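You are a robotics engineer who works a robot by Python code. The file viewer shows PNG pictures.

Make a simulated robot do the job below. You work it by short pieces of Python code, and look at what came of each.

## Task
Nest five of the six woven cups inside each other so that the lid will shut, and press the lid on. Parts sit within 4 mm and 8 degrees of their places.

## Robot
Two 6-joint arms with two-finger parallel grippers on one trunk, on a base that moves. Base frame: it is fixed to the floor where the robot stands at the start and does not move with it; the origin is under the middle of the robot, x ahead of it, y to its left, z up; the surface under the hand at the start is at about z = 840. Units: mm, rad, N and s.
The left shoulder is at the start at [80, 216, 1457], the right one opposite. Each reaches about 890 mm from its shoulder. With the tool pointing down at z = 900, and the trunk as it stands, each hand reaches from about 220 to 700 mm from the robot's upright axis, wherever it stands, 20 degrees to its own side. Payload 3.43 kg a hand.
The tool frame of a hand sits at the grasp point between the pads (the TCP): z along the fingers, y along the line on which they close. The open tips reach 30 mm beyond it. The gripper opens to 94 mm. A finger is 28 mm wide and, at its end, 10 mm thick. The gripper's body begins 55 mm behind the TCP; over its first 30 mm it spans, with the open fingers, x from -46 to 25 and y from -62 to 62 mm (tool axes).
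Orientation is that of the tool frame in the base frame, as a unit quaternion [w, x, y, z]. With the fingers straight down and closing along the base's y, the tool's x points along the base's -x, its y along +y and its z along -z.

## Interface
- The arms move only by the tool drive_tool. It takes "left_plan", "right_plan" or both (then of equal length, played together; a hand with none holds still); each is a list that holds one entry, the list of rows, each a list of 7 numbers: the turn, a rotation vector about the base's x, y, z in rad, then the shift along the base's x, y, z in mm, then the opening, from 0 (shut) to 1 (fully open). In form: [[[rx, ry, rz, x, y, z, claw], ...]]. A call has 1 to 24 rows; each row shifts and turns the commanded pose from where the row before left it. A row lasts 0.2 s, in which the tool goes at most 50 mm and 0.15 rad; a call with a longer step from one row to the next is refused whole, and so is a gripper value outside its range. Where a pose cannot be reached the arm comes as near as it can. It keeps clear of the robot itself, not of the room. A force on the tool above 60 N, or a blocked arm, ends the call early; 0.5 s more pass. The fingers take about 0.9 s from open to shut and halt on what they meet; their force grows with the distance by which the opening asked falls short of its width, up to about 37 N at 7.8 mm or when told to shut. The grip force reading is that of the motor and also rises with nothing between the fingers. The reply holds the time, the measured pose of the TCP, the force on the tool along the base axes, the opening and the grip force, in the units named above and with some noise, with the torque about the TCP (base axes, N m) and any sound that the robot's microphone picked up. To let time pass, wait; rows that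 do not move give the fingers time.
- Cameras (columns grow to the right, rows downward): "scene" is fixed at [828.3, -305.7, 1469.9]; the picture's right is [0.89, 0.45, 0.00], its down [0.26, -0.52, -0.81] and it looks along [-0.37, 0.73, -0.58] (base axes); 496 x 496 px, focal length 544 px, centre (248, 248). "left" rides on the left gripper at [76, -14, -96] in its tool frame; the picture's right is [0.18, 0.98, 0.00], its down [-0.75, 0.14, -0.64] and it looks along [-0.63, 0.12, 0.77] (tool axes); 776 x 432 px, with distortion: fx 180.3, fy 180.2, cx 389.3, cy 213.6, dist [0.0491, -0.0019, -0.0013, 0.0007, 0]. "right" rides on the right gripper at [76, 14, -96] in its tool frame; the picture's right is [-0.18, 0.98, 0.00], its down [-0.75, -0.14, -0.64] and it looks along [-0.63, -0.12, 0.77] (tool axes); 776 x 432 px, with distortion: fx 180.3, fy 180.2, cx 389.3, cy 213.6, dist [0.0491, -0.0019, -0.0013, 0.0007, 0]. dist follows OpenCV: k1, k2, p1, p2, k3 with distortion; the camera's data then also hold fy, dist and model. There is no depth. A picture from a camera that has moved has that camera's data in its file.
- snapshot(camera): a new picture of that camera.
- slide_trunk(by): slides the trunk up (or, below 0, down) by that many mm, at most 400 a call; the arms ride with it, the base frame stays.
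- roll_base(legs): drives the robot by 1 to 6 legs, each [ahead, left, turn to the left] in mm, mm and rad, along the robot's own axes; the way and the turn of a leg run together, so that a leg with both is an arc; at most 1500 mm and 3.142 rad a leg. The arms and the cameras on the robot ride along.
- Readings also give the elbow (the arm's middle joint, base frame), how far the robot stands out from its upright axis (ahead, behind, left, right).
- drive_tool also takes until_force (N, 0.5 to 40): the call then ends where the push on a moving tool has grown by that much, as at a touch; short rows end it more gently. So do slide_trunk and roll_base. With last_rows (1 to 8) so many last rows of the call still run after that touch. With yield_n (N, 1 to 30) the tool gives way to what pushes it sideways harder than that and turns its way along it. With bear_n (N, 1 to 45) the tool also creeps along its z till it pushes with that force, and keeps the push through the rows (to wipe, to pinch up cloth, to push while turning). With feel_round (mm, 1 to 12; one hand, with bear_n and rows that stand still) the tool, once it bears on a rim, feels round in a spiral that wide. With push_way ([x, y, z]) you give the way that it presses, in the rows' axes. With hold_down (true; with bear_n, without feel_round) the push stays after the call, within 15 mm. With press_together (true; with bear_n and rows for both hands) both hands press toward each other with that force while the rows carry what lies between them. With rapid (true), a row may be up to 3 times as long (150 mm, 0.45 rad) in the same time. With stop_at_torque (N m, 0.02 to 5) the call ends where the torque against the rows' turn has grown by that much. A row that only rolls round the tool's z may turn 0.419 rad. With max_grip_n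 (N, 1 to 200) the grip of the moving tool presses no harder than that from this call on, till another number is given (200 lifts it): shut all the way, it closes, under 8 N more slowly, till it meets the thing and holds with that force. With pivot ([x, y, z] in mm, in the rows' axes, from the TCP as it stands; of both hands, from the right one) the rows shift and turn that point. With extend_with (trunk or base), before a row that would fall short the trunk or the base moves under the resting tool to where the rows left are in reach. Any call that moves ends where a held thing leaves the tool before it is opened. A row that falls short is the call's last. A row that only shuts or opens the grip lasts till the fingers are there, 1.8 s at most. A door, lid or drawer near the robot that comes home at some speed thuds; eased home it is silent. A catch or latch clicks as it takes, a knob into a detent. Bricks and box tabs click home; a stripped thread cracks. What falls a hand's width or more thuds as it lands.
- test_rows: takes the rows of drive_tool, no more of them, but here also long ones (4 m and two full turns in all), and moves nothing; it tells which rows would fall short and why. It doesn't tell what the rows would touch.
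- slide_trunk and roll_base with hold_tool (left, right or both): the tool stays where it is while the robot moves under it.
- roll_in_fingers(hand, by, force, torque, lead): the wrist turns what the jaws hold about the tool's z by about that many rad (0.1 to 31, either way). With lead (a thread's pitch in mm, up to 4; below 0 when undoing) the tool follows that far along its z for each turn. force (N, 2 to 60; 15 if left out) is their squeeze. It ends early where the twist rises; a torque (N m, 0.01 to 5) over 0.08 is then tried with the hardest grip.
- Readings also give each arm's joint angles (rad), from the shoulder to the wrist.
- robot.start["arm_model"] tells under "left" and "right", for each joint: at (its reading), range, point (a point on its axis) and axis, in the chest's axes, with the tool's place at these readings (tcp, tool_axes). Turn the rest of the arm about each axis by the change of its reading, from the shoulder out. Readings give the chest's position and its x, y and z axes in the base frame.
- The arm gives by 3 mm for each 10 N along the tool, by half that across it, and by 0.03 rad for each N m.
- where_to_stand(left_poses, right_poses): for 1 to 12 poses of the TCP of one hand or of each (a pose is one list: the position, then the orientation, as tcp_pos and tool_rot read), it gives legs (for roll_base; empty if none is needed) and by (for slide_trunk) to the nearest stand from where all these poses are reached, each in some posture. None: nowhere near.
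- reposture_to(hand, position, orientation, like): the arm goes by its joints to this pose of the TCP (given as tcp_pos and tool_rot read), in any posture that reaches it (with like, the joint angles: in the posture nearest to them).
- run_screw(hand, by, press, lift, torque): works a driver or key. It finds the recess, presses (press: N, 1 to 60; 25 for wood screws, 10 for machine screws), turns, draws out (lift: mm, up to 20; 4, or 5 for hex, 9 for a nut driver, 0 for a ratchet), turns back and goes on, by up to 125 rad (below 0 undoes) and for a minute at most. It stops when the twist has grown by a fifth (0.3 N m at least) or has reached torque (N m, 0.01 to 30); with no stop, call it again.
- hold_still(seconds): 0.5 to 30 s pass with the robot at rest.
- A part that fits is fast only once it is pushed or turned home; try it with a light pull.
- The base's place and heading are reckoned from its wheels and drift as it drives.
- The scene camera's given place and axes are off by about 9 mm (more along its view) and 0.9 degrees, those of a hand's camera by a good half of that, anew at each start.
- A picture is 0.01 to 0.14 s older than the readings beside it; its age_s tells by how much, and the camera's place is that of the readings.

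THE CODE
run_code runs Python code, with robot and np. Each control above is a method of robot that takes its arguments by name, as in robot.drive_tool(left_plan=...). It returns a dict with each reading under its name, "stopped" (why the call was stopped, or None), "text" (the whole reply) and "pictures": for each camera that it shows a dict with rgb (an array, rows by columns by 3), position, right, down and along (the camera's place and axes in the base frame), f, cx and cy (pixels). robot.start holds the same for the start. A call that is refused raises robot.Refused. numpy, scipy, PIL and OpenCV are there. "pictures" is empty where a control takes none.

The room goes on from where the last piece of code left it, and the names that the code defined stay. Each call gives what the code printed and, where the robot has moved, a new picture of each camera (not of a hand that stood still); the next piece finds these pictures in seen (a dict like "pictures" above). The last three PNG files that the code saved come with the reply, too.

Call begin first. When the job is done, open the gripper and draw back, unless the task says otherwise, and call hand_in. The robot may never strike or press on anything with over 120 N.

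Request:
begin()

```text
The code runs in /workdir/runs/start0.
t: 0.0
left_tcp_pos: [371.7, 461.8, 998.5]
left_tool_rot: [0.002, 0.0, 1.0, 0.001]
left_wrist_force: [0.5, 0.3, -0.2]
left_ft_torque: [-0.02, -0.01, -0.04]
left_finger_gap: 93.8
left_grip_force: 0.0
left_joint angles: [0.703, 0.112, 0.0, 1.904, 0.0, -2.011, -0.703]
left_elbow: [137.7, 267.9, 1100.6]
right_tcp_pos: [514.1, 38.8, 1000.1]
right_tool_rot: [-0.001, 0.0, 1.0, 0.0]
right_wrist_force: [-0.5, -0.1, 0.6]
right_ft_torque: [0.02, 0.01, 0.0]
right_finger_gap: 94.0
right_grip_force: 0.0
right_joint angles: [-0.529, 0.445, 0.0, 1.428, 0.0, -1.873, 0.529]
right_elbow: [242.5, -118.5, 1143.8]
trunk travel left (down, up): [-788.0, 52.0]
robot x, y, heading: [3.9, 3.1, 0.003]
stands out: [567.0, 332.0, 524.0, 311.0]
chest position: [-0.2, 0.9, 1455.9]
chest axes: [[1.0, 0.0, -0.0002], [0.0, 1.0, -0.0001], [0.0002, 0.0001, 1.0]]
at 0 s; pictures: scene, right, left
```

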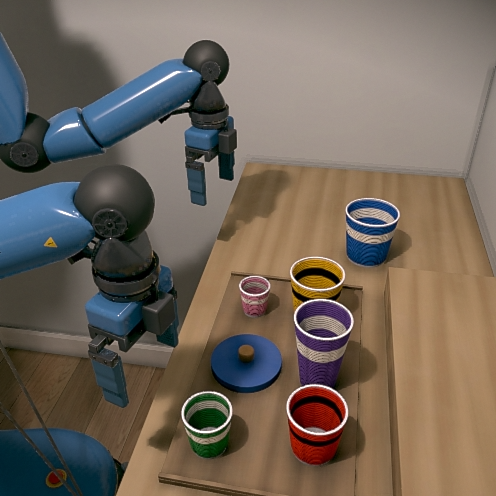

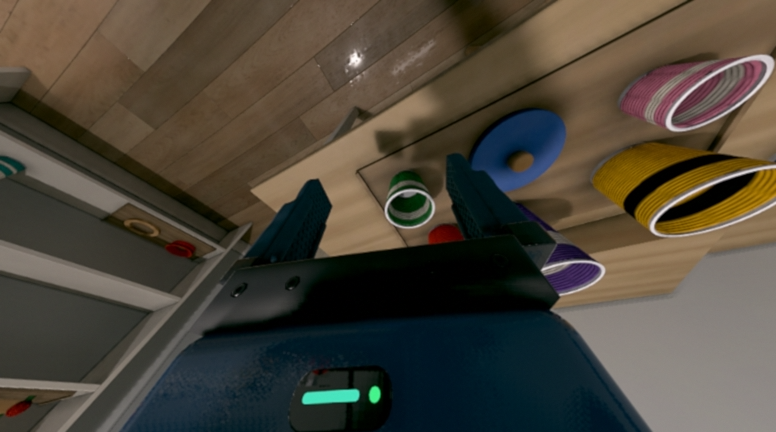

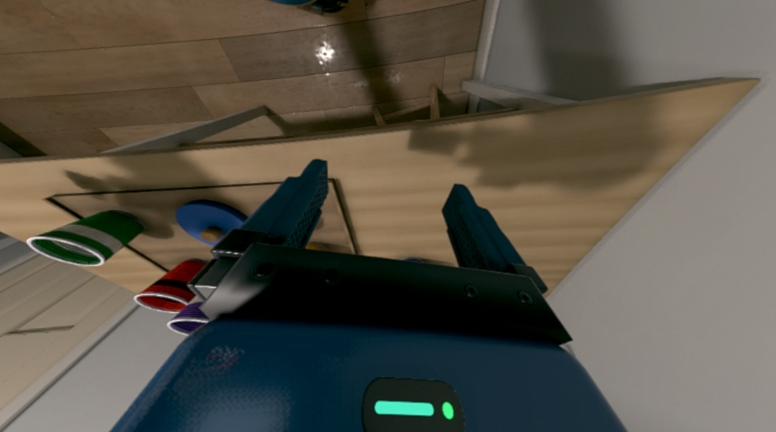

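```python
import cv2, json
from PIL import Image
print(robot.start.keys())
for k,p in robot.start['pictures'].items():
    print(k,{a:b for a,b in p.items() if a!='rgb'})
print(robot.start['arm_model'])
s=robot.start['pictures']['scene']['rgb']
Image.fromarray(s[180:496,150:420]).resize((270*4,316*4),Image.LANCZOS).save('s.png')
```

```text
dict_keys(['stopped', 'text', 't', 'left_tcp_pos', 'left_tool_rot', 'left_wrist_force', 'left_ft_torque', 'left_finger_gap', 'left_grip_force', 'left_joint angles', 'left_elbow', 'right_tcp_pos', 'right_tool_rot', 'right_wrist_force', 'right_ft_torque', 'right_finger_gap', 'right_grip_force', 'right_joint angles', 'right_elbow', 'trunk travel left (down, up)', 'robot x, y, heading', 'stands out', 'chest position', 'chest axes', 'pictures', 'arm_model'])
scene {'position': array([ 828.3, -305.7, 1469.9]), 'right': array([0.8922, 0.4515, 0.    ]), 'down': array([ 0.2632, -0.52  , -0.8126]), 'along': array([-0.3669,  0.7251, -0.5828]), 'f': 543.6, 'cx': 248.0, 'cy': 248.0, 'age_s': 0.05}
right {'position': array([ 439.4,   54.8, 1095.2]), 'right': array([0.184 , 0.9829, 0.0016]), 'down': array([ 0.7527, -0.142 ,  0.6429]), 'along': array([ 0.6322, -0.1171, -0.7659]), 'f': 180.3, 'cx': 389.3, 'cy': 213.6, 'fy': 180.2, 'dist': array([ 0.0491, -0.0019, -0.0013,  0.0007,  0.    ]), 'model': 'radial', 'age_s': 0.044}
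left {'position': array([ 292.5,  447.9, 1092.3]), 'right': array([-0.1854,  0.9827,  0.0015]), 'down': array([0.7519, 0.1408, 0.644 ]), 'along': array([ 0.6327,  0.1205, -0.765 ]), 'f': 180.3, 'cx': 389.3, 'cy': 213.6, 'fy': 180.2, 'dist': array([ 0.0491, -0.0019, -0.0013,  0.0007,  0.    ]), 'model': 'radial', 'age_s': 0.039}
{'left': {'at': [0.70284, 0.11118, 0.0, 1.90363, -0.00035, -2.0101, -0.70354], 'range': [[-1.8675, 1.8675], [-1.15192, 2.16421], [0.0, 0.0], [0.03491, 2.56563], [-2.86234, 2.86234], [-2.00713, 2.00713], [-3.00197, 3.00197]], 'point': [[79.7, 215.5, 102.1], [79.7, 215.5, 0.2], [88.9, 223.3, -107.8], [138.5, 265.3, -355.8], [220.6, 334.9, -345.6], [369.4, 460.9, -252.8], [369.6, 461.2, -322.8]], 'axis': [[-0.0002, -0.0001, 1.0], [0.6465, -0.763, 0.0001], [0.0, 0.0, 0.0], [0.6465, -0.763, 0.0001], [-0.6889, -0.5837, -0.4297], [0.6466, -0.7629, -0.0003], [-0.0036, -0.0034, 1.0]], 'slides': [False, False, False, False, False, False, False], 'tcp': [370.1, 461.6, -457.8], 'tool_axes': [[-1.0, 0.0005, -0.0036], [0.0005, 1.0, 0.0034], [0.0036, 0.0034, -1.0]]}, 'right': {'at': [-0.52918, 0.44506, 0.0, 1.42855, 0.0, -1.87344, 0.52918], 'range': [[-1.8675, 1.8675], [-1.15192, 2.16421], [0.0, 0.0], [0.03491, 2.56563], [-2.86234, 2.86234], [-2.00713, 2.00713], [-3.00197, 3.00197]], 'point': [[79.7, -215.8, 102.1], [79.7, -215.8, 0.2], [120.1, -192.1, -97.9], [243.3, -120.1, -311.0], [336.5, -65.6, -316.0], [514.5, 38.4, -251.5], [514.5, 38.5, -321.5]], 'axis': [[0.0002, 0.0001, -1.0], [0.5048, -0.8632, 0.0], [0.0, 0.0, 0.0], [0.5048, -0.8632, 0.0], [0.8239, 0.4818, 0.2984], [0.5048, -0.8632, 0.0001], [0.0003, 0.0001, -1.0]], 'slides': [False, False, False, False, False, False, False], 'tcp': [514.5, 38.5, -456.5], 'tool_axes': [[-1.0, 0.0, -0.0003], [0.0, 1.0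, 0.0001], [0.0003, 0.0001, -1.0]]}}
at 0 s; pictures: s.png
```

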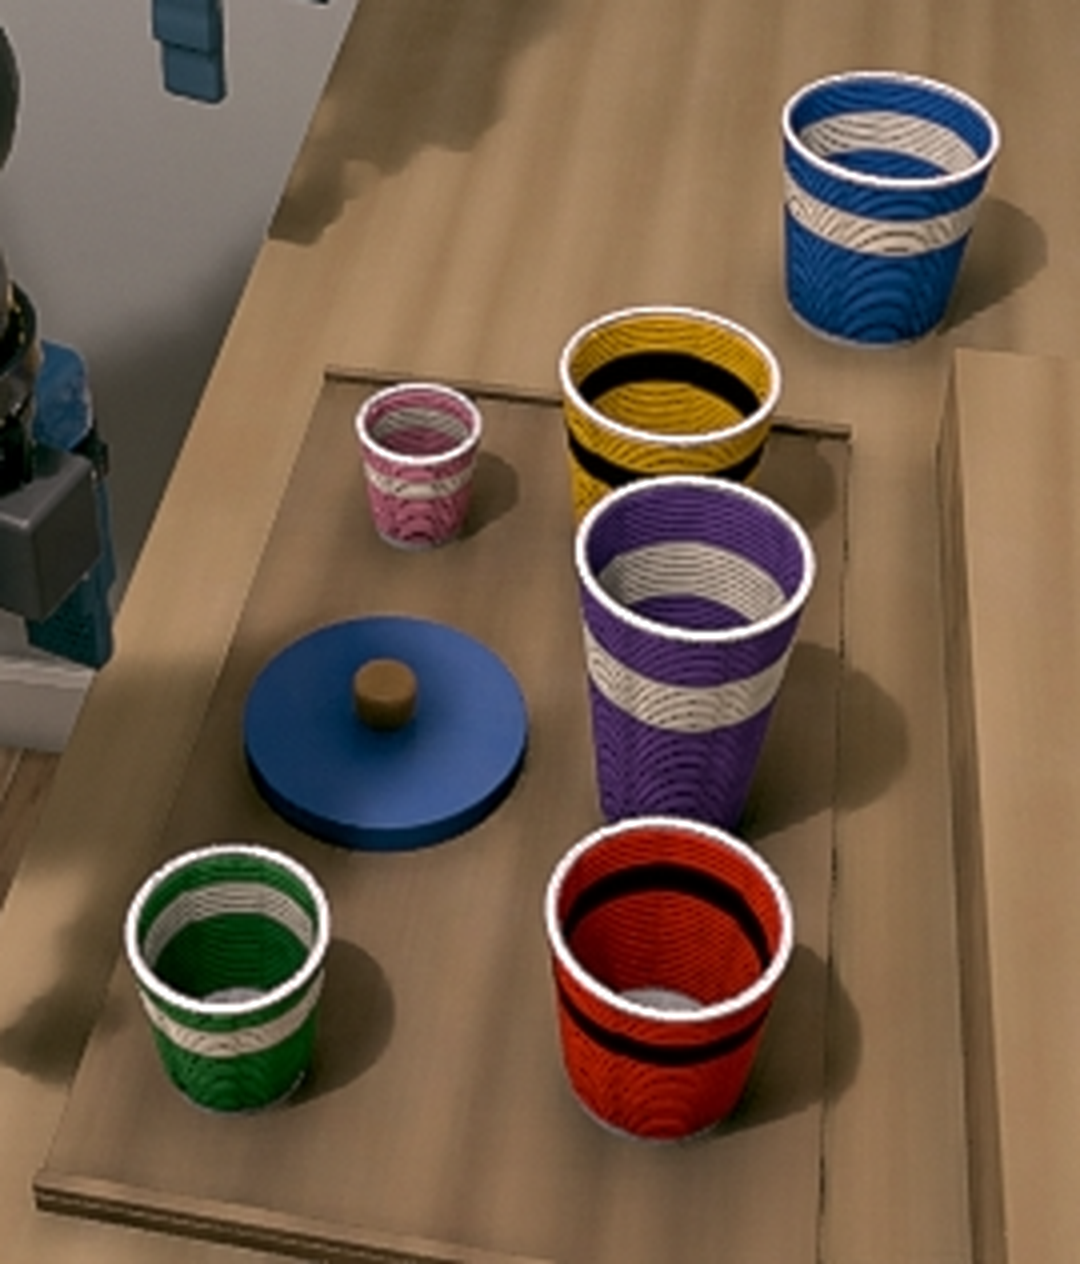

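```python
from scipy.optimize import least_squares
from scipy.spatial.transform import Rotation as Rot
def camR(p): return np.array([p['right'],p['down'],p['along']],float)
def proj(p,P):
    P=np.atleast_2d(np.array(P,float)); q=(P-p['position'])@camR(p).T
    x=q[:,0]/q[:,2]; y=q[:,1]/q[:,2]
    if 'dist' in p:
        k1,k2,p1,p2,k3=p['dist']; r2=x*x+y*y; g=1+k1*r2+k2*r2**2+k3*r2**3
        x,y=x*g+2*p1*x*y+p2*(r2+2*x*x), y*g+p1*(r2+2*y*y)+2*p2*x*y
    return np.stack([p['f']*x+p['cx'],p.get('fy',p['f'])*y+p['cy']],1)
def ray(p,uv):
    uv=np.atleast_2d(np.array(uv,float))
    xd=(uv[:,0]-p['cx'])/p['f']; yd=(uv[:,1]-p['cy'])/p.get('fy',p['f'])
    x,y=xd.copy(),yd.copy()
    if 'dist' in p:
        k1,k2,p1,p2,k3=p['dist']
        for i in range(40):
            r2=x*x+y*y; g=1+k1*r2+k2*r2**2+k3*r2**3
            x,y=(xd-2*p1*x*y-p2*(r2+2*x*x))/g,(yd-p1*(r2+2*y*y)-2*p2*x*y)/g
    d=np.stack([x,y,np.ones_like(x)],1)@camR(p)
    return d/np.linalg.norm(d,axis=1,keepdims=True)
def onz(p,uv,z):
    d=ray(p,uv); t=(z-p['position'][2])/d[:,2]
    return p['position']+d*t[:,None]
def circ(c,r,n=120):
    a=np.linspace(0,2*np.pi,n,endpoint=False)
    return np.stack([c[0]+r*np.cos(a),c[1]+r*np.sin(a),np.full(n,c[2])],1)
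S0=robot.start['pictures']['scene']
def e(u,v): return [150+(u+.5)/4-.5,180+(v+.5)/4-.5]
# rim: left,right,top,bottom extremes ; base bottom point
data={'blue':([783,999,70,189],(868,346)),'yellow':([560,782,307,448],None),'purple':([575,815,476,642],None),'red':([546,794,816,1022],(655,1141)),'green':([126,330,843,1013],(240,1114)),'pink':([357,482,382,464],(420,549))}
for k,(b,bp) in data.items():
    l,t=e(b[0],b[2]); r,bt=e(b[1],b[3])
    for z in [890,910,930,950,970]:
        def f(x):
            uv=proj(S0,circ([x[0],x[1],z],x[2],360)); return [uv[:,0].min()-l,uv[:,0].max()-r,uv[:,1].min()-t,uv[:,1].max()-bt]
        c0=onz(S0,[(l+r)/2,(t+bt)/2],z)[0]
        o=least_squares(f,[c0[0],c0[1],35])
        print(k,z,o.x.round(1),np.round(o.cost,2))
    if bp: print(' base front',onz(S0,e(*bp),842).round(1))
print('lid',onz(S0,[e(245,722),e(528,722),e(386,615),e(386,829)],855).round(1))
print('tray',onz(S0,[e(35,1185),e(325,370),e(850,428)],848).round(1))
print('box',onz(S0,[e(937,430),e(975,1260)],840).round(1))
```

```text
blue 890 [629.8 642.   54.3] 0.56
blue 910 [636.7 609.3  52.4] 0.56
blue 930 [643.5 576.6  50.5] 0.56
blue 950 [650.4 543.9  48.6] 0.56
blue 970 [657.2 511.3  46.8] 0.56
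 base front [[660.  524.4 842. ]]
yellow 890 [603.1 402.9  47.8] 0.17
yellow 910 [610.9 378.5  46.1] 0.17
yellow 930 [618.7 354.   44.5] 0.17
yellow 950 [626.4 329.6  42.8] 0.17
yellow 970 [634.2 305.2  41.2] 0.17
purple 890 [651.9 301.2  46.3] 0.03
purple 910 [658.  280.2  44.7] 0.03
purple 930 [664.1 259.3  43.1] 0.03
purple 950 [670.2 238.4  41.5] 0.03
purple 970 [676.2 217.4  39.9] 0.03
red 890 [704.1 137.9  40.2] 0.08
red 910 [708.4 122.6  38.8] 0.08
red 930 [712.7 107.3  37.4] 0.08
red 950 [716.9  92.   36. ] 0.08
red 970 [721.2  76.7  34.6] 0.08
 base front [[721.3  90.2 842. ]]
green 890 [578.5  69.8  33. ] 0.02
green 910 [587.1  56.8  31.8] 0.02
green 930 [595.7  43.9  30.7] 0.02
green 950 [604.3  30.9  29.6] 0.02
green 970 [613.   18.   28.4] 0.02
 base front [[598.6  38.9 842. ]]
pink 890 [521.  325.6  26.3] 0.05
pink 910 [531.6 303.8  25.4] 0.05
pink 930 [542.2 282.   24.5] 0.05
pink 950 [552.8 260.3  23.6] 0.05
pink 970 [563.4 238.5  22.7] 0.05
 base front [[532.8 302.9 842. ]]
lid [[522.2 175.3 855. ]
 [617.4 223.5 855. ]
 [543.8 249.9 855. ]
 [592.8 153.8 855. ]]
tray [[556.4 -14.3 848. ]
 [443.1 385.5 848. ]
 [672.1 454.5 848. ]]
box [[705.6 480.6 840. ]
 [822.4  98.1 840. ]]
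at 0 s; pictures: none, as the robot has not moved
```

```python
RD=np.diag([-1.,1,-1])
def Rz(a): return Rot.from_rotvec([0,0,a]).as_matrix()
def q2R(q): return Rot.from_quat([q[1],q[2],q[3],q[0]]).as_matrix()
def R2q(R):
    q=Rot.from_matrix(R).as_quat(); return [float(q[3]),float(q[0]),float(q[1]),float(q[2])]
last=dict(robot.start)
G={'left':1.0,'right':1.0}
def upd(r):
    global last
    last={**last,**r}; return r
def pose(h): return np.array(last[h+'_tcp_pos'],float), q2R(last[h+'_tool_rot'])
def st(h='left'):
    print('t',last['t'],'stop',last['stopped'],'pos',last[h+'_tcp_pos'],'rot',last[h+'_tool_rot'],'F',last[h+'_wrist_force'],'T',last[h+'_ft_torque'],'gap',last[h+'_finger_gap'],'gf',last[h+'_grip_force'])
def mkrows(h,pos,R=None,step=30,rstep=0.12,g=None):
    p0,R0=pose(h)
    d=np.array(pos,float)-p0
    rv=np.zeros(3) if R is None else Rot.from_matrix(R@R0.T).as_rotvec()
    n=int(max(1,np.ceil(np.linalg.norm(d)/step),np.ceil(np.linalg.norm(rv)/rstep)))
    gg=G[h] if g is None else g
    return [[*map(float,rv/n),*map(float,d/n),float(gg)] for i in range(n)]
def drive(h,rows,**kw):
    for i in range(0,len(rows),24):
        r=upd(robot.drive_tool(**{h+'_plan':[rows[i:i+24]]},**kw))
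        G[h]=rows[min(i+23,len(rows)-1)][6]
        if r['stopped']: print('STOPPED',r['stopped']); break
    return r
def goto(h,pos,R=None,step=30,rstep=0.12,g=None,**kw):
    return drive(h,mkrows(h,pos,R,step,rstep,g),**kw)
def rel(h,d,step=30,**kw):
    d=np.array(d,float); n=int(max(1,np.ceil(np.linalg.norm(d)/step)))
    return drive(h,[[0,0,0,*map(float,d/n),G[h]] for i in range(n)],**kw)
def test(h,pos,R=None):
    return robot.test_rows(**{h+'_plan':[mkrows(h,pos,R,step=2000,rstep=3)]})['text']
ps=[[647,560,920],[647,560,1070],[619,354,930],[712,108,930],[712,108,1070],[592,50,920],[526,315,900],[568,200,880]]
print(robot.where_to_stand(left_poses=[p+R2q(RD) for p in ps])['text'])
r=upd(robot.drive_tool(left_plan=[[[0,0,0,0,0,20,1]]*3],right_plan=[[[0,0,0,0,0,20,1]]*3]))
print(r['text'])
```

```text
legs: None
by: None
t: 1.0
left_tcp_pos: [370.1, 463.1, 998.8]
left_tool_rot: [0.002, 0.0, 1.0, 0.001]
left_wrist_force: [-0.5, 1.0, 0.2]
left_ft_torque: [-0.03, 0.03, -0.02]
left_finger_gap: 93.8
left_grip_force: 0.1
left_joint angles: [0.703, 0.113, 0.0, 1.906, 0.0, -2.014, -0.703]
left_elbow: [136.9, 263.8, 1101.4]
left hand out of reach, approached as far as the arm can: row 1 (row 1: joint 5 at its end (1 is at the shoulder); short by 19.0 mm and 0.0 rad)
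right_tcp_pos: [515.3, 39.0, 1020.1]
right_tool_rot: [-0.001, 0.0, 1.0, 0.0]
right_wrist_force: [0.5, -0.2, 0.5]
right_ft_torque: [0.01, -0.01, 0.03]
right_finger_gap: 94.0
right_grip_force: 0.1
right_joint angles: [-0.529, 0.459, 0.0, 1.471, 0.0, -1.93, 0.529]
right_elbow: [248.9, -115.3, 1148.4]
left joints allow a turn about the tool's z of: [2.269, -3.665]
right joints allow a turn about the tool's z of: [2.443, -3.491]
trunk travel left (down, up): [-788.0, 52.0]
robot x, y, heading: [3.9, 3.1, 0.003]
stands out: [568.0, 332.0, 524.0, 311.0]
chest position: [-0.1, 0.8, 1455.9]
chest axes: [[1.0, 0.0, -0.0003], [0.0, 1.0, -0.0001], [0.0003, 0.0001, 1.0]]
at 1 s; pictures: scene, right
```

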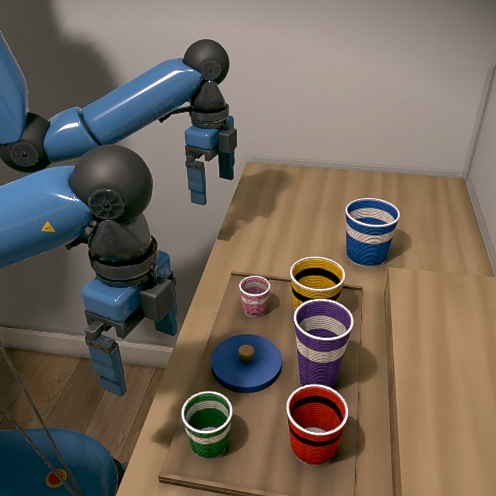

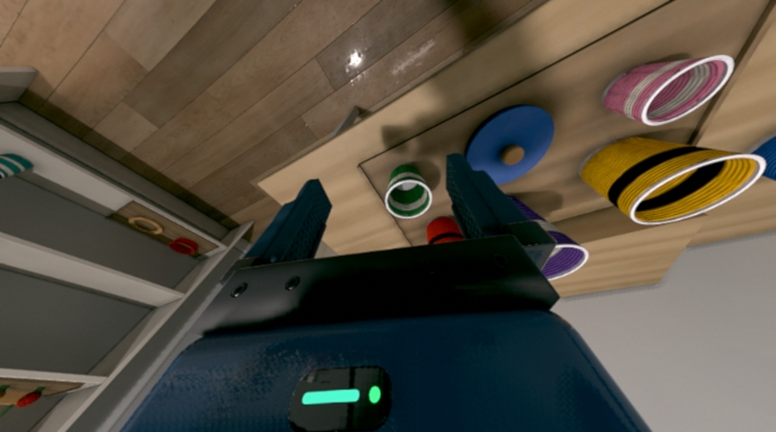

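```python
print('table edge',onz(S0,[[118,494],[245,163]],840).round(0))
for z in [150,250,350]: print('base front',z,onz(S0,[[120,470],[55,477],[100,440]],z).round(0).tolist())
L0=robot.start['pictures']['left']
for z in [50,150,250]: print('base L',z,onz(L0,[[330,12],[290,4]],z).round(0).tolist())
print('table edge L',onz(L0,[[0,158],[400,127],[757,79]],840).round(0))
print(test('right',[400,-380,1020]))
r=upd(robot.slide_trunk(by=45)); print(r['text'])
r=goto('right',[400,-380,1040],RD,step=45); st('right')
```

```text
table edge [[523. -53. 840.]
 [257. 805. 840.]]
base front 150 [[151.0, 281.0, 150.0], [11.0, 188.0, 150.0], [44.0, 329.0, 150.0]]
base front 250 [[202.0, 236.0, 250.0], [73.0, 150.0, 250.0], [103.0, 281.0, 250.0]]
base front 350 [[253.0, 192.0, 350.0], [135.0, 113.0, 350.0], [163.0, 233.0, 350.0]]
base L 50 [[218.0, 207.0, 50.0], [230.0, 64.0, 50.0]]
base L 150 [[225.0, 230.0, 150.0], [236.0, 101.0, 150.0]]
base L 250 [[233.0, 253.0, 250.0], [242.0, 138.0, 250.0]]
table edge L [[503. -26. 840.]
 [355. 474. 840.]
 [254. 826. 840.]]
right hand would fall short: row 1 (row 1: joint 5 at its end (1 is at the shoulder); short by 347.0 mm and 0.0 rad; the last pose is in reach with the trunk moved by 50.0 mm; with extend_with the robot looks for a place from which the rows are in reach)
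t: 2.2
left_tcp_pos: [372.5, 462.2, 1044.0]
left_tool_rot: [0.001, 0.0, 1.0, 0.001]
left_wrist_force: [0.0, -1.4, -0.9]
left_ft_torque: [-0.01, -0.01, -0.01]
left_finger_gap: 93.8
left_grip_force: 0.2
left_joint angles: [0.703, 0.113, 0.0, 1.908, 0.0, -2.018, -0.703]
left_elbow: [139.5, 267.3, 1145.3]
right_tcp_pos: [516.5, 39.4, 1063.9]
right_tool_rot: [-0.001, 0.0, 1.0, 0.0]
right_wrist_force: [-0.2, -0.2, -0.4]
right_ft_torque: [0.01, 0.01, 0.0]
right_finger_gap: 94.0
right_grip_force: 0.1
right_joint angles: [-0.529, 0.461, 0.0, 1.471, 0.0, -1.932, 0.529]
right_elbow: [249.4, -119.9, 1190.4]
trunk travel left (down, up): [-833.0, 7.0]
robot x, y, heading: [3.9, 3.1, 0.003]
stands out: [568.0, 332.0, 524.0, 311.0]
chest position: [1.6, 0.6, 1501.1]
chest axes: [[1.0, 0.0, -0.0006], [0.0, 1.0, -0.0003], [0.0006, 0.0003, 1.0]]
t 3.2 stop None pos [484.3, -75.6, 1057.7] rot [0.003, -0.001, 1.0, 0.0] F [0.0, -0.2, 0.4] T [0.01, 0.02, -0.01] gap 94.0 gf 0.0
at 3 s; pictures: scene, right, left
```

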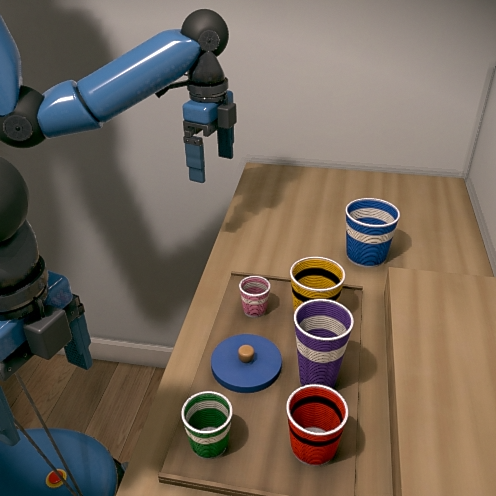

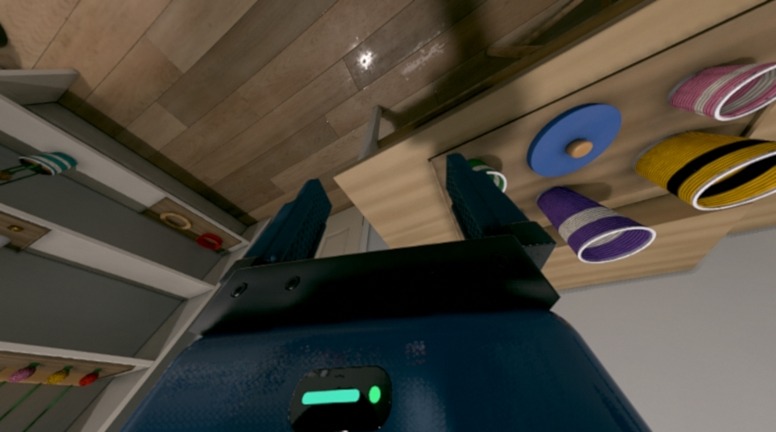

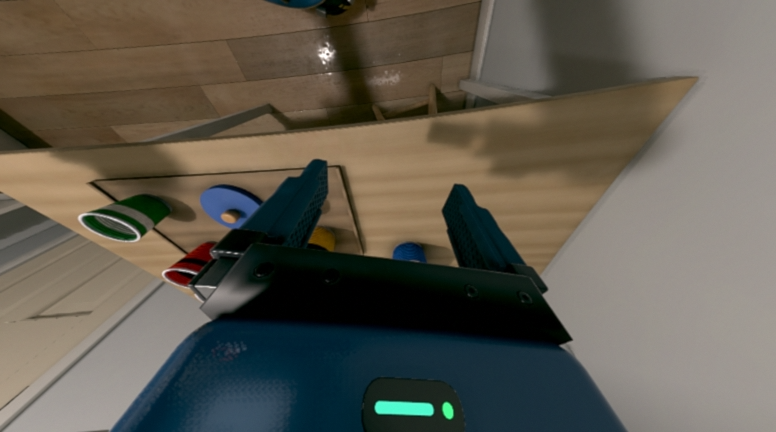

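```python
def tri(obs):
    A=np.zeros((3,3));b=np.zeros(3)
    for p,uv in obs:
        d=ray(p,uv)[0]; M=np.eye(3)-np.outer(d,d); A+=M; b+=M@p['position']
    X=np.linalg.solve(A,b)
    return X,[np.round(proj(p,X)[0]-uv,1).tolist() for p,uv in obs]
R0=robot.start['pictures']['right']; R1=seen['right']
print('red thing',tri([(R0,[180,248]),(R1,[209,240])]))
print('shelf corner',tri([(R0,[30,68]),(R1,[78,71])]), onz(R1,[[78,71],[250,245]],0).round(0))
print('table corner',tri([(R0,[251,189]),(R1,[335,175])]))
print('knob',tri([(R0,[520,161]),(R1,[579,148]),(S0,[246,351]),(seen['left'],[229,217])]))
def drive(h,rows,**kw):
    for i in range(0,len(rows),24):
        r=upd(robot.drive_tool(**{h+'_plan':[rows[i:i+24]]},**kw))
        G[h]=rows[min(i+23,len(rows)-1)][6]
        odd=[l for l in r['text'].split('\n') if any(w in l for w in ['reach','short','sound','heard','click','thud','left the','slid'])]
        if odd: print('NOTE',odd)
        if r['stopped']: print('STOPPED',r['stopped']); break
        if any('reach' in l for l in odd): break
    return r
```

```text
red thing (array([ 1100.78168689, -1376.42104906,   333.80914344]), [[-0.1, -0.2], [0.1, 0.3]])
shelf corner (array([  237.75583564, -1582.86537863,   -60.69562309]), [[0.4, 0.5], [-0.3, -0.4]]) [[  248. -1507.     0.]
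 [ 1513. -1613.     0.]]
table corner (array([ 554.88733451, -191.8668337 ,  842.08586994]), [[-0.4, -1.1], [0.2, 0.9]])
knob (array([568.35985048, 197.69770861, 876.1771648 ]), [[0.1, 1.4], [0.1, 2.1], [-1.1, -0.4], [0.7, -1.9]])
at 3 s; pictures: none, as the robot has not moved
```

```python
goto('right',[530,-280,1045],RD,step=45); st('right')
goto('right',[410,-520,1045],RD,step=45); st('right')
r=upd(robot.roll_base(legs=[[120,55,0]])); print(r['text'])
for k,p in {'blue':[647,560,915],'blueup':[647,560,1070],'red':[712,108,915],'redup':[712,108,1070],'green':[592,50,905],'greenup':[592,50,1070],'pink':[526,315,900],'pinkup':[526,315,1020],'lidup':[568,200,1040],'yelup':[619,354,1060]}.items():
    print(k,test('left',p,RD))
```

```text
t 4.7 stop None pos [528.8, -281.0, 1046.6] rot [0.002, -0.001, 1.0, 0.002] F [0.5, 0.8, 0.0] T [0.0, -0.04, -0.01] gap 94.0 gf 0.0
t 6.5 stop None pos [408.7, -519.7, 1038.7] rot [-0.002, -0.001, 1.0, 0.0] F [-0.5, -0.6, 0.5] T [0.02, 0.01, -0.03] gap 94.0 gf 0.1
t: 8.4
left_tcp_pos: [485.8, 515.0, 1046.3]
left_tool_rot: [0.002, 0.001, 1.0, 0.003]
left_wrist_force: [-0.3, -0.7, -0.2]
left_ft_torque: [0.0, -0.03, -0.03]
left_finger_gap: 93.8
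left_grip_force: 0.1
left_joint angles: [0.703, 0.112, 0.0, 1.911, 0.0, -2.016, -0.703]
left_elbow: [252.7, 318.3, 1147.6]
right_tcp_pos: [523.3, -467.7, 1038.6]
right_tool_rot: [-0.001, 0.0, 1.0, 0.0]
right_wrist_force: [-0.9, 0.2, 0.4]
right_ft_torque: [0.01, -0.01, 0.02]
right_finger_gap: 94.0
right_grip_force: 0.0
right_joint angles: [0.744, 0.291, 0.0, 1.648, -0.003, -1.939, -0.745]
right_elbow: [297.7, -258.4, 1165.0]
trunk travel left (down, up): [-832.0, 8.0]
robot x, y, heading: [115.9, 57.6, -0.002]
stands out: [462.0, 394.0, 523.0, 583.0]
chest position: [112.1, 53.4, 1500.7]
chest axes: [[1.0, -0.0014, 0.0019], [0.0014, 1.0, 0.0009], [-0.0019, -0.0009, 1.0]]
blue every row is in reach
blueup every row is in reach
red every row is in reach
redup left hand would fall short: row 1 (row 1: joint 5 at its end (1 is at the shoulder); short by 443.0 mm and 0.0 rad; another posture of the arm reaches the last pose; with extend_with the robot looks for a place from which the rows are in reach)
green every row is in reach
greenup left hand would fall short: row 1 (row 1: joint 5 at its end (1 is at the shoulder); short by 466.0 mm and 0.0 rad; no clear posture reaches the last pose from here; it does with the base 0.0 mm ahead and 100.0 to the left; it does with the tool turned by [-0.262, 0.0, 0.0] rad about the base axes; with extend_with the robot looks for a place from which the rows are in reach)
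pink every row is in reach
pinkup every row is in reach
lidup left hand would fall short: row 1 (row 1: joint 5 at its end (1 is at the shoulder); short by 291.0 mm and 0.0 rad; another posture of the arm reaches the last pose; with extend_with the robot looks for a place from which the rows are in reach)
yelup left hand would fall short: row 1 (row 1: joint 5 at its end (1 is at the shoulder); short by 178.0 mm and 0.0 rad; another posture of the arm reaches the last pose; with extend_with the robot looks for a place from which the rows are in reach)
at 8 s; pictures: scene, right, left
```

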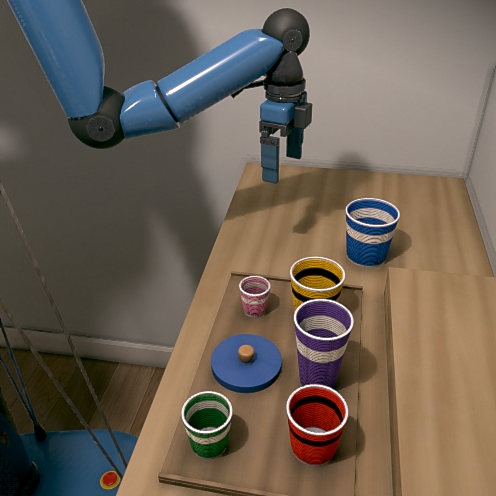

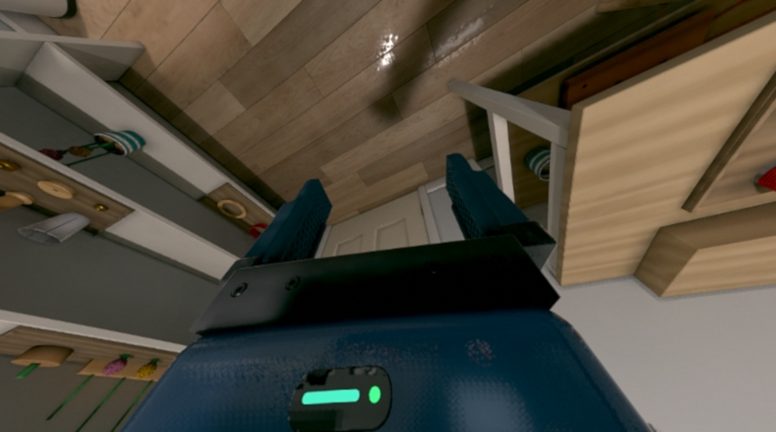

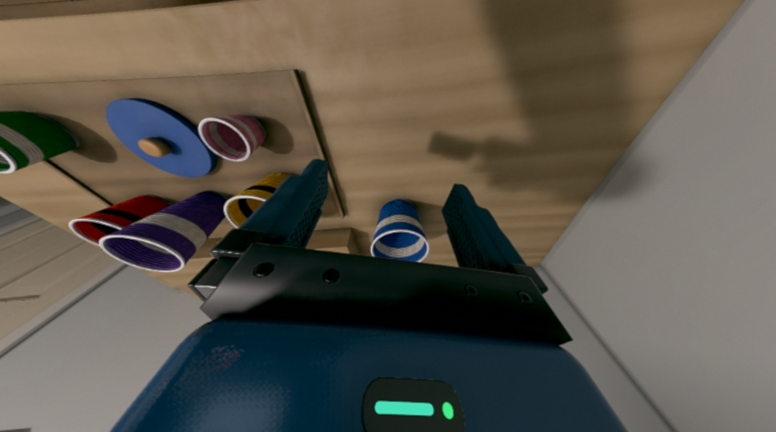

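```python
views=[]
def snap(cam='left',keep=True):
    r=robot.snapshot(camera=cam); p=dict(r['pictures'][cam])
    if 'left_tcp_pos' in r: upd(r)
    p['tcp'],p['R']=pose('left'); p['cam']=cam
    if keep: views.append(p)
    return p
def Y(a): return Rz(a)@RD
def settle(h='left',n=2): return drive(h,[[0,0,0,0,0,0,G[h]]]*n)
def gy(pos,yaw,**kw):
    # go with an explicit yaw path
    p0,R0=pose('left'); y0=np.arctan2(-R0[1,0],-R0[0,0])
    if abs(yaw-y0)>2.5:
        goto('left',(p0+np.array(pos))/2,Y((yaw+y0)/2),rstep=0.145,**kw)
    return goto('left',pos,Y(yaw),rstep=0.145,**kw)
snap()
for pos,yaw in [([660,560,1060],0),([647,560,1060],1.4),([647,560,1060],-1.5),([660,380,1060],-1.5)]:
    gy(pos,yaw); settle(); st(); snap()
print(views[-1].keys())
def mont(ps,name,cols=2):
    ims=[p['rgb'] for p in ps]
    while len(ims)%cols: ims.append(np.zeros_like(ims[0]))
    Image.fromarray(np.vstack([np.hstack(ims[i:i+cols]) for i in range(0,len(ims),cols)])).save(name)
mont(views[1:5],'m.png')
```

```text
t 10.9 stop None pos [660.5, 561.8, 1058.8] rot [0.0, 0.002, 1.0, 0.002] F [-0.1, 0.8, -0.8] T [0.02, 0.01, 0.03] gap 93.8 gf 0.0
t 13.9 stop None pos [647.8, 559.0, 1061.2] rot [0.002, -0.645, 0.764, -0.003] F [-0.3, -0.3, -0.1] T [-0.01, 0.0, 0.02] gap 93.8 gf 0.1
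t 19.6 stop None pos [647.7, 558.9, 1060.1] rot [0.003, 0.682, 0.731, -0.002] F [0.8, 0.6, -0.6] T [-0.01, 0.0, 0.02] gap 93.8 gf 0.1
t 21.9 stop None pos [657.4, 379.7, 1058.6] rot [-0.002, 0.682, 0.731, 0.0] F [-0.4, 0.4, 0.2] T [0.0, -0.04, -0.01] gap 93.8 gf 0.0
dict_keys(['position', 'right', 'down', 'along', 'f', 'cx', 'cy', 'fy', 'dist', 'model', 'age_s', 'rgb', 'tcp', 'R', 'cam'])
at 22 s; pictures: scene, left, m.png
```

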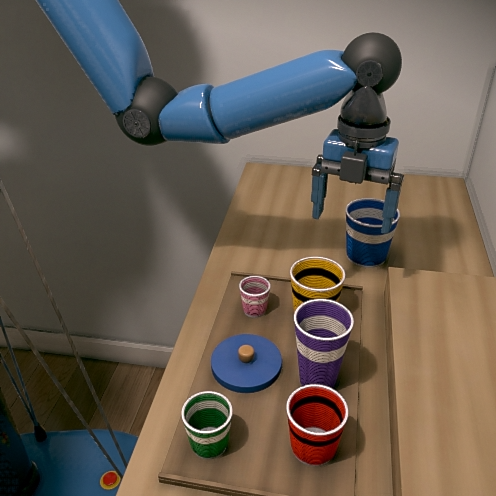

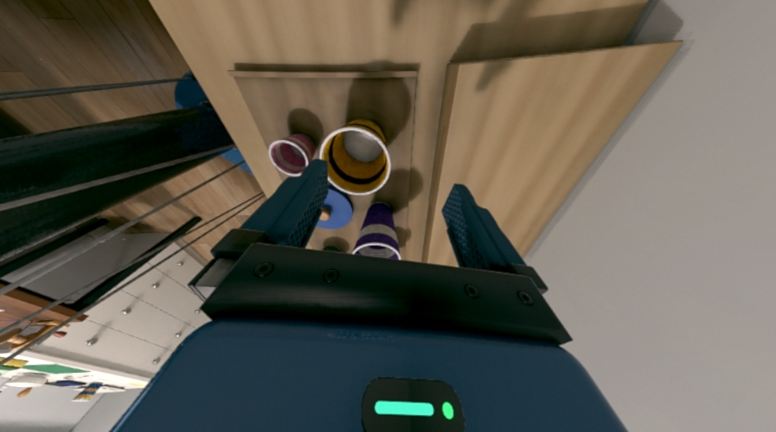

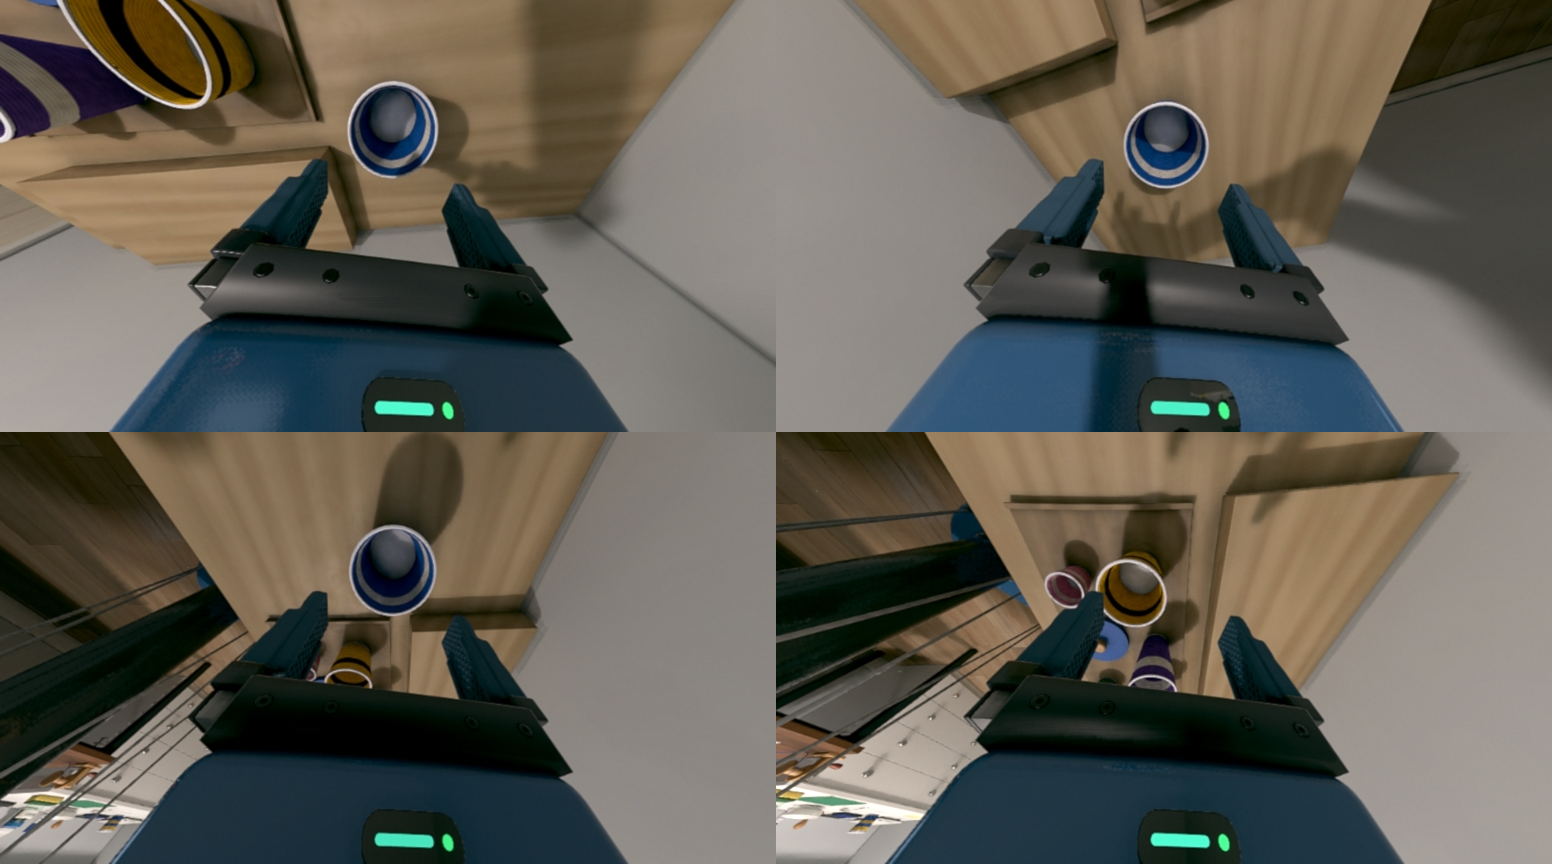

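```python
n0=len(views)
for pos,yaw in [([660,200,1060],-1.5),([660,70,1060],-1.5),([690,100,1060],0),([680,220,1060],0),([660,160,1060],1.5),([640,330,1055],1.5),([630,330,1045],0)]:
    gy(pos,yaw); settle(); st(); snap()
mont(views[n0:n0+4],'m.png'); mont(views[n0+4:],'m2.png')
```

```text
t 24.1 stop None pos [661.7, 201.2, 1058.9] rot [0.002, 0.681, 0.732, 0.0] F [-0.4, 0.0, 0.4] T [0.0, -0.02, 0.01] gap 93.8 gf 0.0
t 26.2 stop None pos [659.1, 70.5, 1062.5] rot [0.002, 0.681, 0.732, 0.0] F [0.7, 0.8, -0.6] T [0.02, 0.02, -0.01] gap 93.8 gf 0.2
t 29.4 stop None pos [690.4, 100.8, 1059.6] rot [-0.003, -0.001, 1.0, -0.001] F [0.2, 0.2, 0.1] T [-0.02, 0.0, 0.03] gap 93.8 gf 0.0
t 31.5 stop None pos [679.2, 216.5, 1060.1] rot [0.001, 0.0, 1.0, 0.0] F [-0.2, -0.1, 0.6] T [0.0, -0.03, 0.0] gap 93.8 gf 0.1
t 35.3 stop None pos [660.2, 163.4, 1059.9] rot [-0.002, -0.681, 0.732, 0.002] F [0.0, -0.8, -0.6] T [-0.02, 0.0, 0.0] gap 93.8 gf 0.2
t 37.6 stop None pos [640.5, 329.3, 1056.1] rot [0.002, -0.681, 0.733, -0.002] F [0.9, 0.7, 0.5] T [-0.03, 0.0, -0.01] gap 93.8 gf 0.2
t 40.6 stop None pos [629.2, 330.6, 1045.0] rot [-0.001, -0.002, 1.0, -0.001] F [-0.1, -0.3, 0.5] T [0.01, 0.04, 0.02] gap 93.8 gf 0.0
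at 41 s; pictures: scene, left, m.png, m2.png
```

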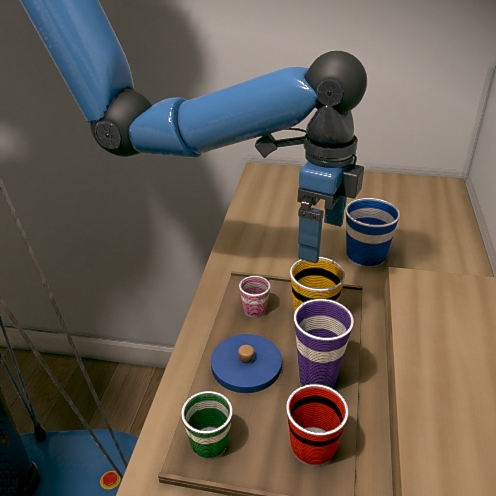

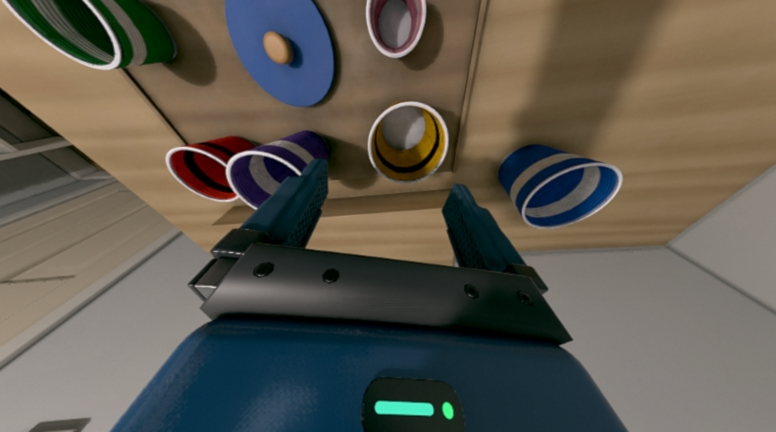

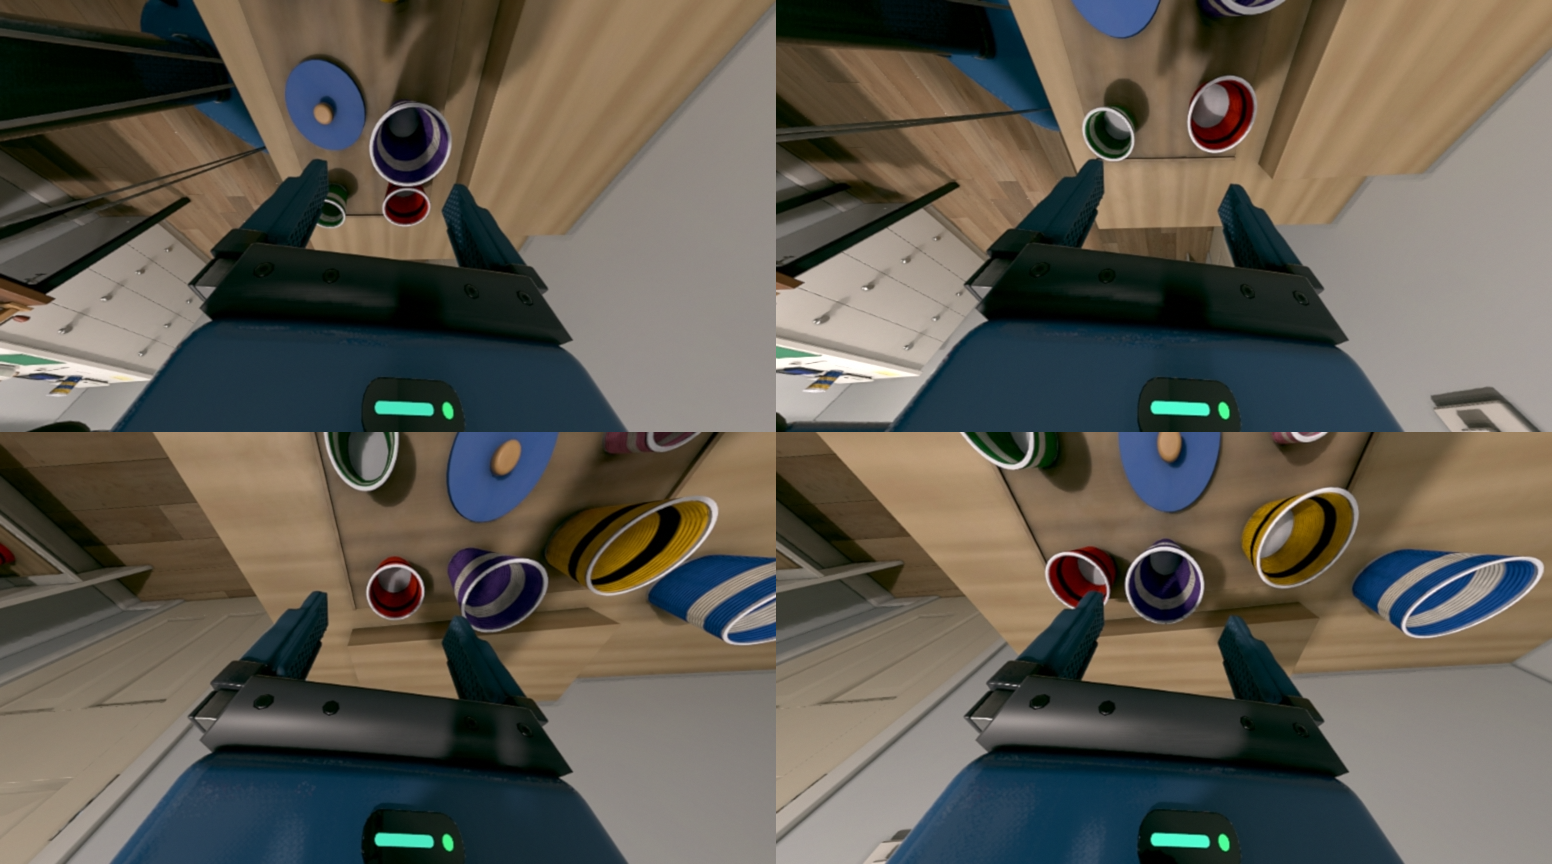

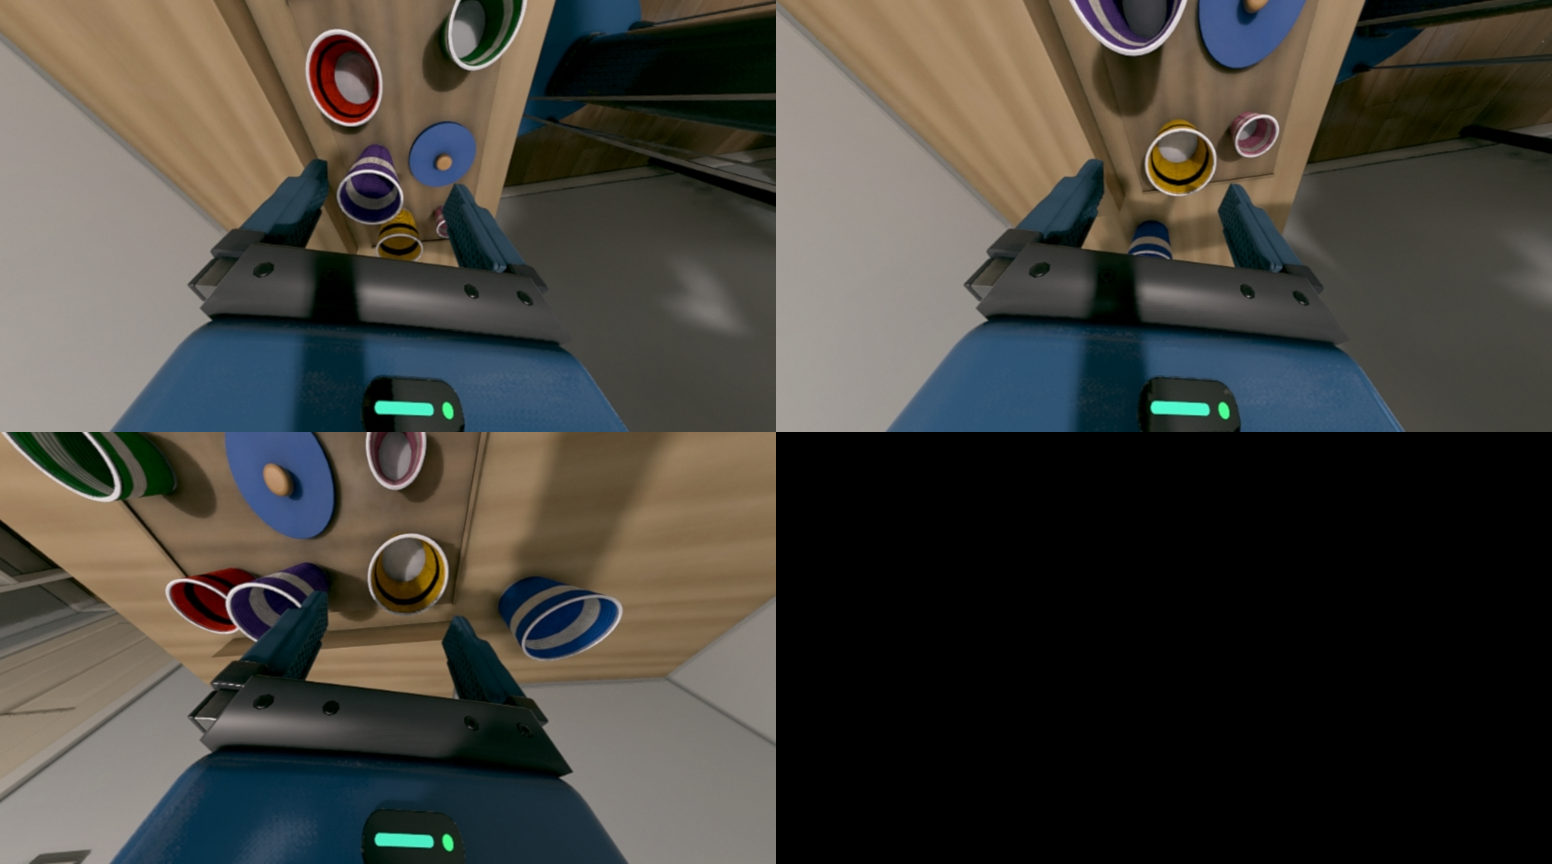

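```python
from scipy.ndimage import map_coordinates, gaussian_filter
from scipy.optimize import minimize
cups={'blue':[647,560,938,48],'yellow':[619,354,930,42],'purple':[674,225,965,38],'red':[712,108,925,36],'green':[592,50,918,30],'pink':[526,315,900,24]}
def corr(p,x):
    q=dict(p); C=camR(p)
    q['position']=np.array(p['position'])+C.T@np.array(x[:3])
    C2=Rot.from_rotvec(x[3:6]).as_matrix()@C
    q['right'],q['down'],q['along']=C2
    return q
maskL=np.ones((432,776),np.uint8)
cv2.fillPoly(maskL,[np.array([[100,432],[185,285],[215,228],[240,222],[305,165],[312,154],[332,156],[333,200],[315,248],[450,260],[438,205],[452,178],[470,180],[500,215],[530,262],[552,280],[578,340],[670,432]])],0)
def white(p):
    if 'W' not in p: p['W']=gaussian_filter(p['rgb'].astype(float).min(2),0.6)
    return p['W']
def valid(p,uv,mask=None):
    H,W=p['rgb'].shape[:2]
    ok=(uv[:,0]>4)&(uv[:,0]<W-5)&(uv[:,1]>4)&(uv[:,1]<H-5)
    m=maskL if (mask is None and p.get('cam')=='left') else mask
    if m is not None:
        ii=np.clip(uv[:,1].astype(int),0,H-1); jj=np.clip(uv[:,0].astype(int),0,W-1); ok&=m[ii,jj]>0
    return ok
def samp(W,uv): return map_coordinates(W,[uv[...,1],uv[...,0]],order=1,mode='nearest')
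def ridge(p,q,c,search=10,n=72,mask=None,minfrac=0.35):
    P=circ(c[:3],c[3],n)
    if np.min((P-q['position'])@np.array(q['along']))<20: return None
    uv=proj(q,P); ok=valid(p,uv,mask)
    if ok.mean()<minfrac: return None
    W=white(p); t=np.roll(uv,-1,0)-np.roll(uv,1,0); nn=np.stack([t[:,1],-t[:,0]],1); nn/=np.linalg.norm(nn,axis=1,keepdims=True)
    best=(-1e9,0,0,1); cen=uv.mean(0)
    if search>0:
        for sc in [0.92,0.96,1,1.04,1.08]:
          for dx in np.arange(-search,search+.1,1):
            for dy in np.arange(-search,search+.1,1):
                u=((uv-cen)*sc+cen)[ok]+[dx,dy]
                s=(samp(W,u)-0.5*samp(W,u+3*nn[ok])-0.5*samp(W,u-3*nn[ok])).mean()
                if s>best[0]: best=(s,dx,dy,sc)
        uv=(uv-cen)*best[3]+cen+[best[1],best[2]]; ok=valid(p,uv,mask)
    s=np.arange(-5,5.01,0.25); out=[]
    for i in np.where(ok)[0]:
        pr=samp(W,uv[i]+s[:,None]*nn[i]); k=8+np.argmax(pr[8:-8]); pk=pr[k]
        lo=pr[:k].min(); hi=pr[k:].min()
        if pk<110 or pk-lo<30 or pk-hi<30: continue
        a=k
        while pr[a]>(pk+lo)/2: a-=1
        b=k
        while pr[b]>(pk+hi)/2: b+=1
        sa=np.interp((pk+lo)/2,[pr[a],pr[a+1]],[s[a],s[a+1]]); sb=np.interp((pk+hi)/2,[pr[b],pr[b-1]],[s[b],s[b-1]])
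        out.append(uv[i]+nn[i]*(sa+sb)/2)
    return np.array(out) if len(out)>n*minfrac*0.8 else None
def rimres(q,c,uv):
    X=onz(q,uv,c[2]); d=X[:,:2]-c[:2]; a=np.arctan2(d[:,1],d[:,0])
    f=lambda a: proj(q,np.stack([c[0]+c[3]*np.cos(a),c[1]+c[3]*np.sin(a),np.full(len(a),c[2])],1))
    u=f(a); t=f(a+0.01)-u; t/=np.linalg.norm(t,axis=1,keepdims=True)
    return (uv-u)[:,0]*t[:,1]-(uv-u)[:,1]*t[:,0]
names=list(cups); xc=np.zeros(6)
def BA(search):
    global xc,obs
    obs=[]
    for i,p in enumerate(views):
        for j,k in enumerate(names):
            uv=ridge(p,corr(p,xc),np.array(cups[k],float),search)
            if uv is not None: obs.append((i,j,uv))
    def f(x):
        qs=[corr(p,x[:6]) for p in views]
        return np.concatenate([rimres(qs[i],x[6+4*j:10+4*j],uv) for i,j,uv in obs]+[x[:3]/5,x[3:6]/0.01])
    o=least_squares(f,np.concatenate([xc]+[cups[k] for k in names]),loss='cauchy',f_scale=1.0,x_scale='jac')
    xc=o.x[:6]
    for j,k in enumerate(names): cups[k]=o.x[6+4*j:10+4*j]
    print(len(obs),'med',np.median(np.abs(o.fun)).round(2),'xc',xc.round(4)); print({k:np.round(v,1).tolist() for k,v in cups.items()})
BA(10); BA(3); BA(0)
def overlay(p,q,cs,sc=1):
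    im=cv2.resize(p['rgb'],None,fx=sc,fy=sc,interpolation=cv2.INTER_CUBIC)
    for c in cs:
        P=circ(c[:3],c[3],48)
        if np.min((P-q['position'])@np.array(q['along']))<20: continue
        for u in proj(q,P): cv2.circle(im,tuple(int(round(v)) for v in (u+.5)*sc-.5),1,(0,255,0),-1)
    return im
mont([{'rgb':overlay(p,corr(p,xc),cups.values())[:280]} for p in views],'m.png')
```

```text
36 med 0.34 xc [ 3.44100e-01  3.27049e+01 -3.51939e+01 -8.80000e-03  1.90000e-03
  5.70000e-03]
{'blue': [647.6, 562.9, 991.1, 47.8], 'yellow': [620.4, 348.2, 988.4, 41.9], 'purple': [677.1, 215.3, 1024.4, 38.1], 'red': [710.5, 111.1, 977.3, 35.8], 'green': [587.0, 55.1, 964.4, 30.1], 'pink': [525.1, 314.5, 952.9, 24.3]}
38 med 0.31 xc [ 1.89700e-01  1.35295e+01 -1.10799e+01 -1.18000e-02  1.20000e-03
  5.90000e-03]
{'blue': [647.6, 562.8, 960.3, 47.8], 'yellow': [620.3, 348.1, 957.6, 42.0], 'purple': [676.8, 215.0, 994.1, 37.9], 'red': [710.6, 111.2, 946.1, 35.8], 'green': [587.0, 55.1, 933.5, 30.1], 'pink': [525.3, 314.5, 921.9, 24.3]}
38 med 0.3 xc [ 2.01700e-01  1.42538e+01 -1.19080e+01 -1.19000e-02  1.20000e-03
  5.90000e-03]
{'blue': [647.5, 562.8, 961.3, 47.8], 'yellow': [620.3, 348.2, 958.7, 42.0], 'purple': [676.8, 215.0, 995.2, 37.9], 'red': [710.6, 111.2, 947.2, 35.8], 'green': [587.0, 55.1, 934.6, 30.1], 'pink': [525.3, 314.5, 922.9, 24.3]}
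at 41 s; pictures: m.png
```

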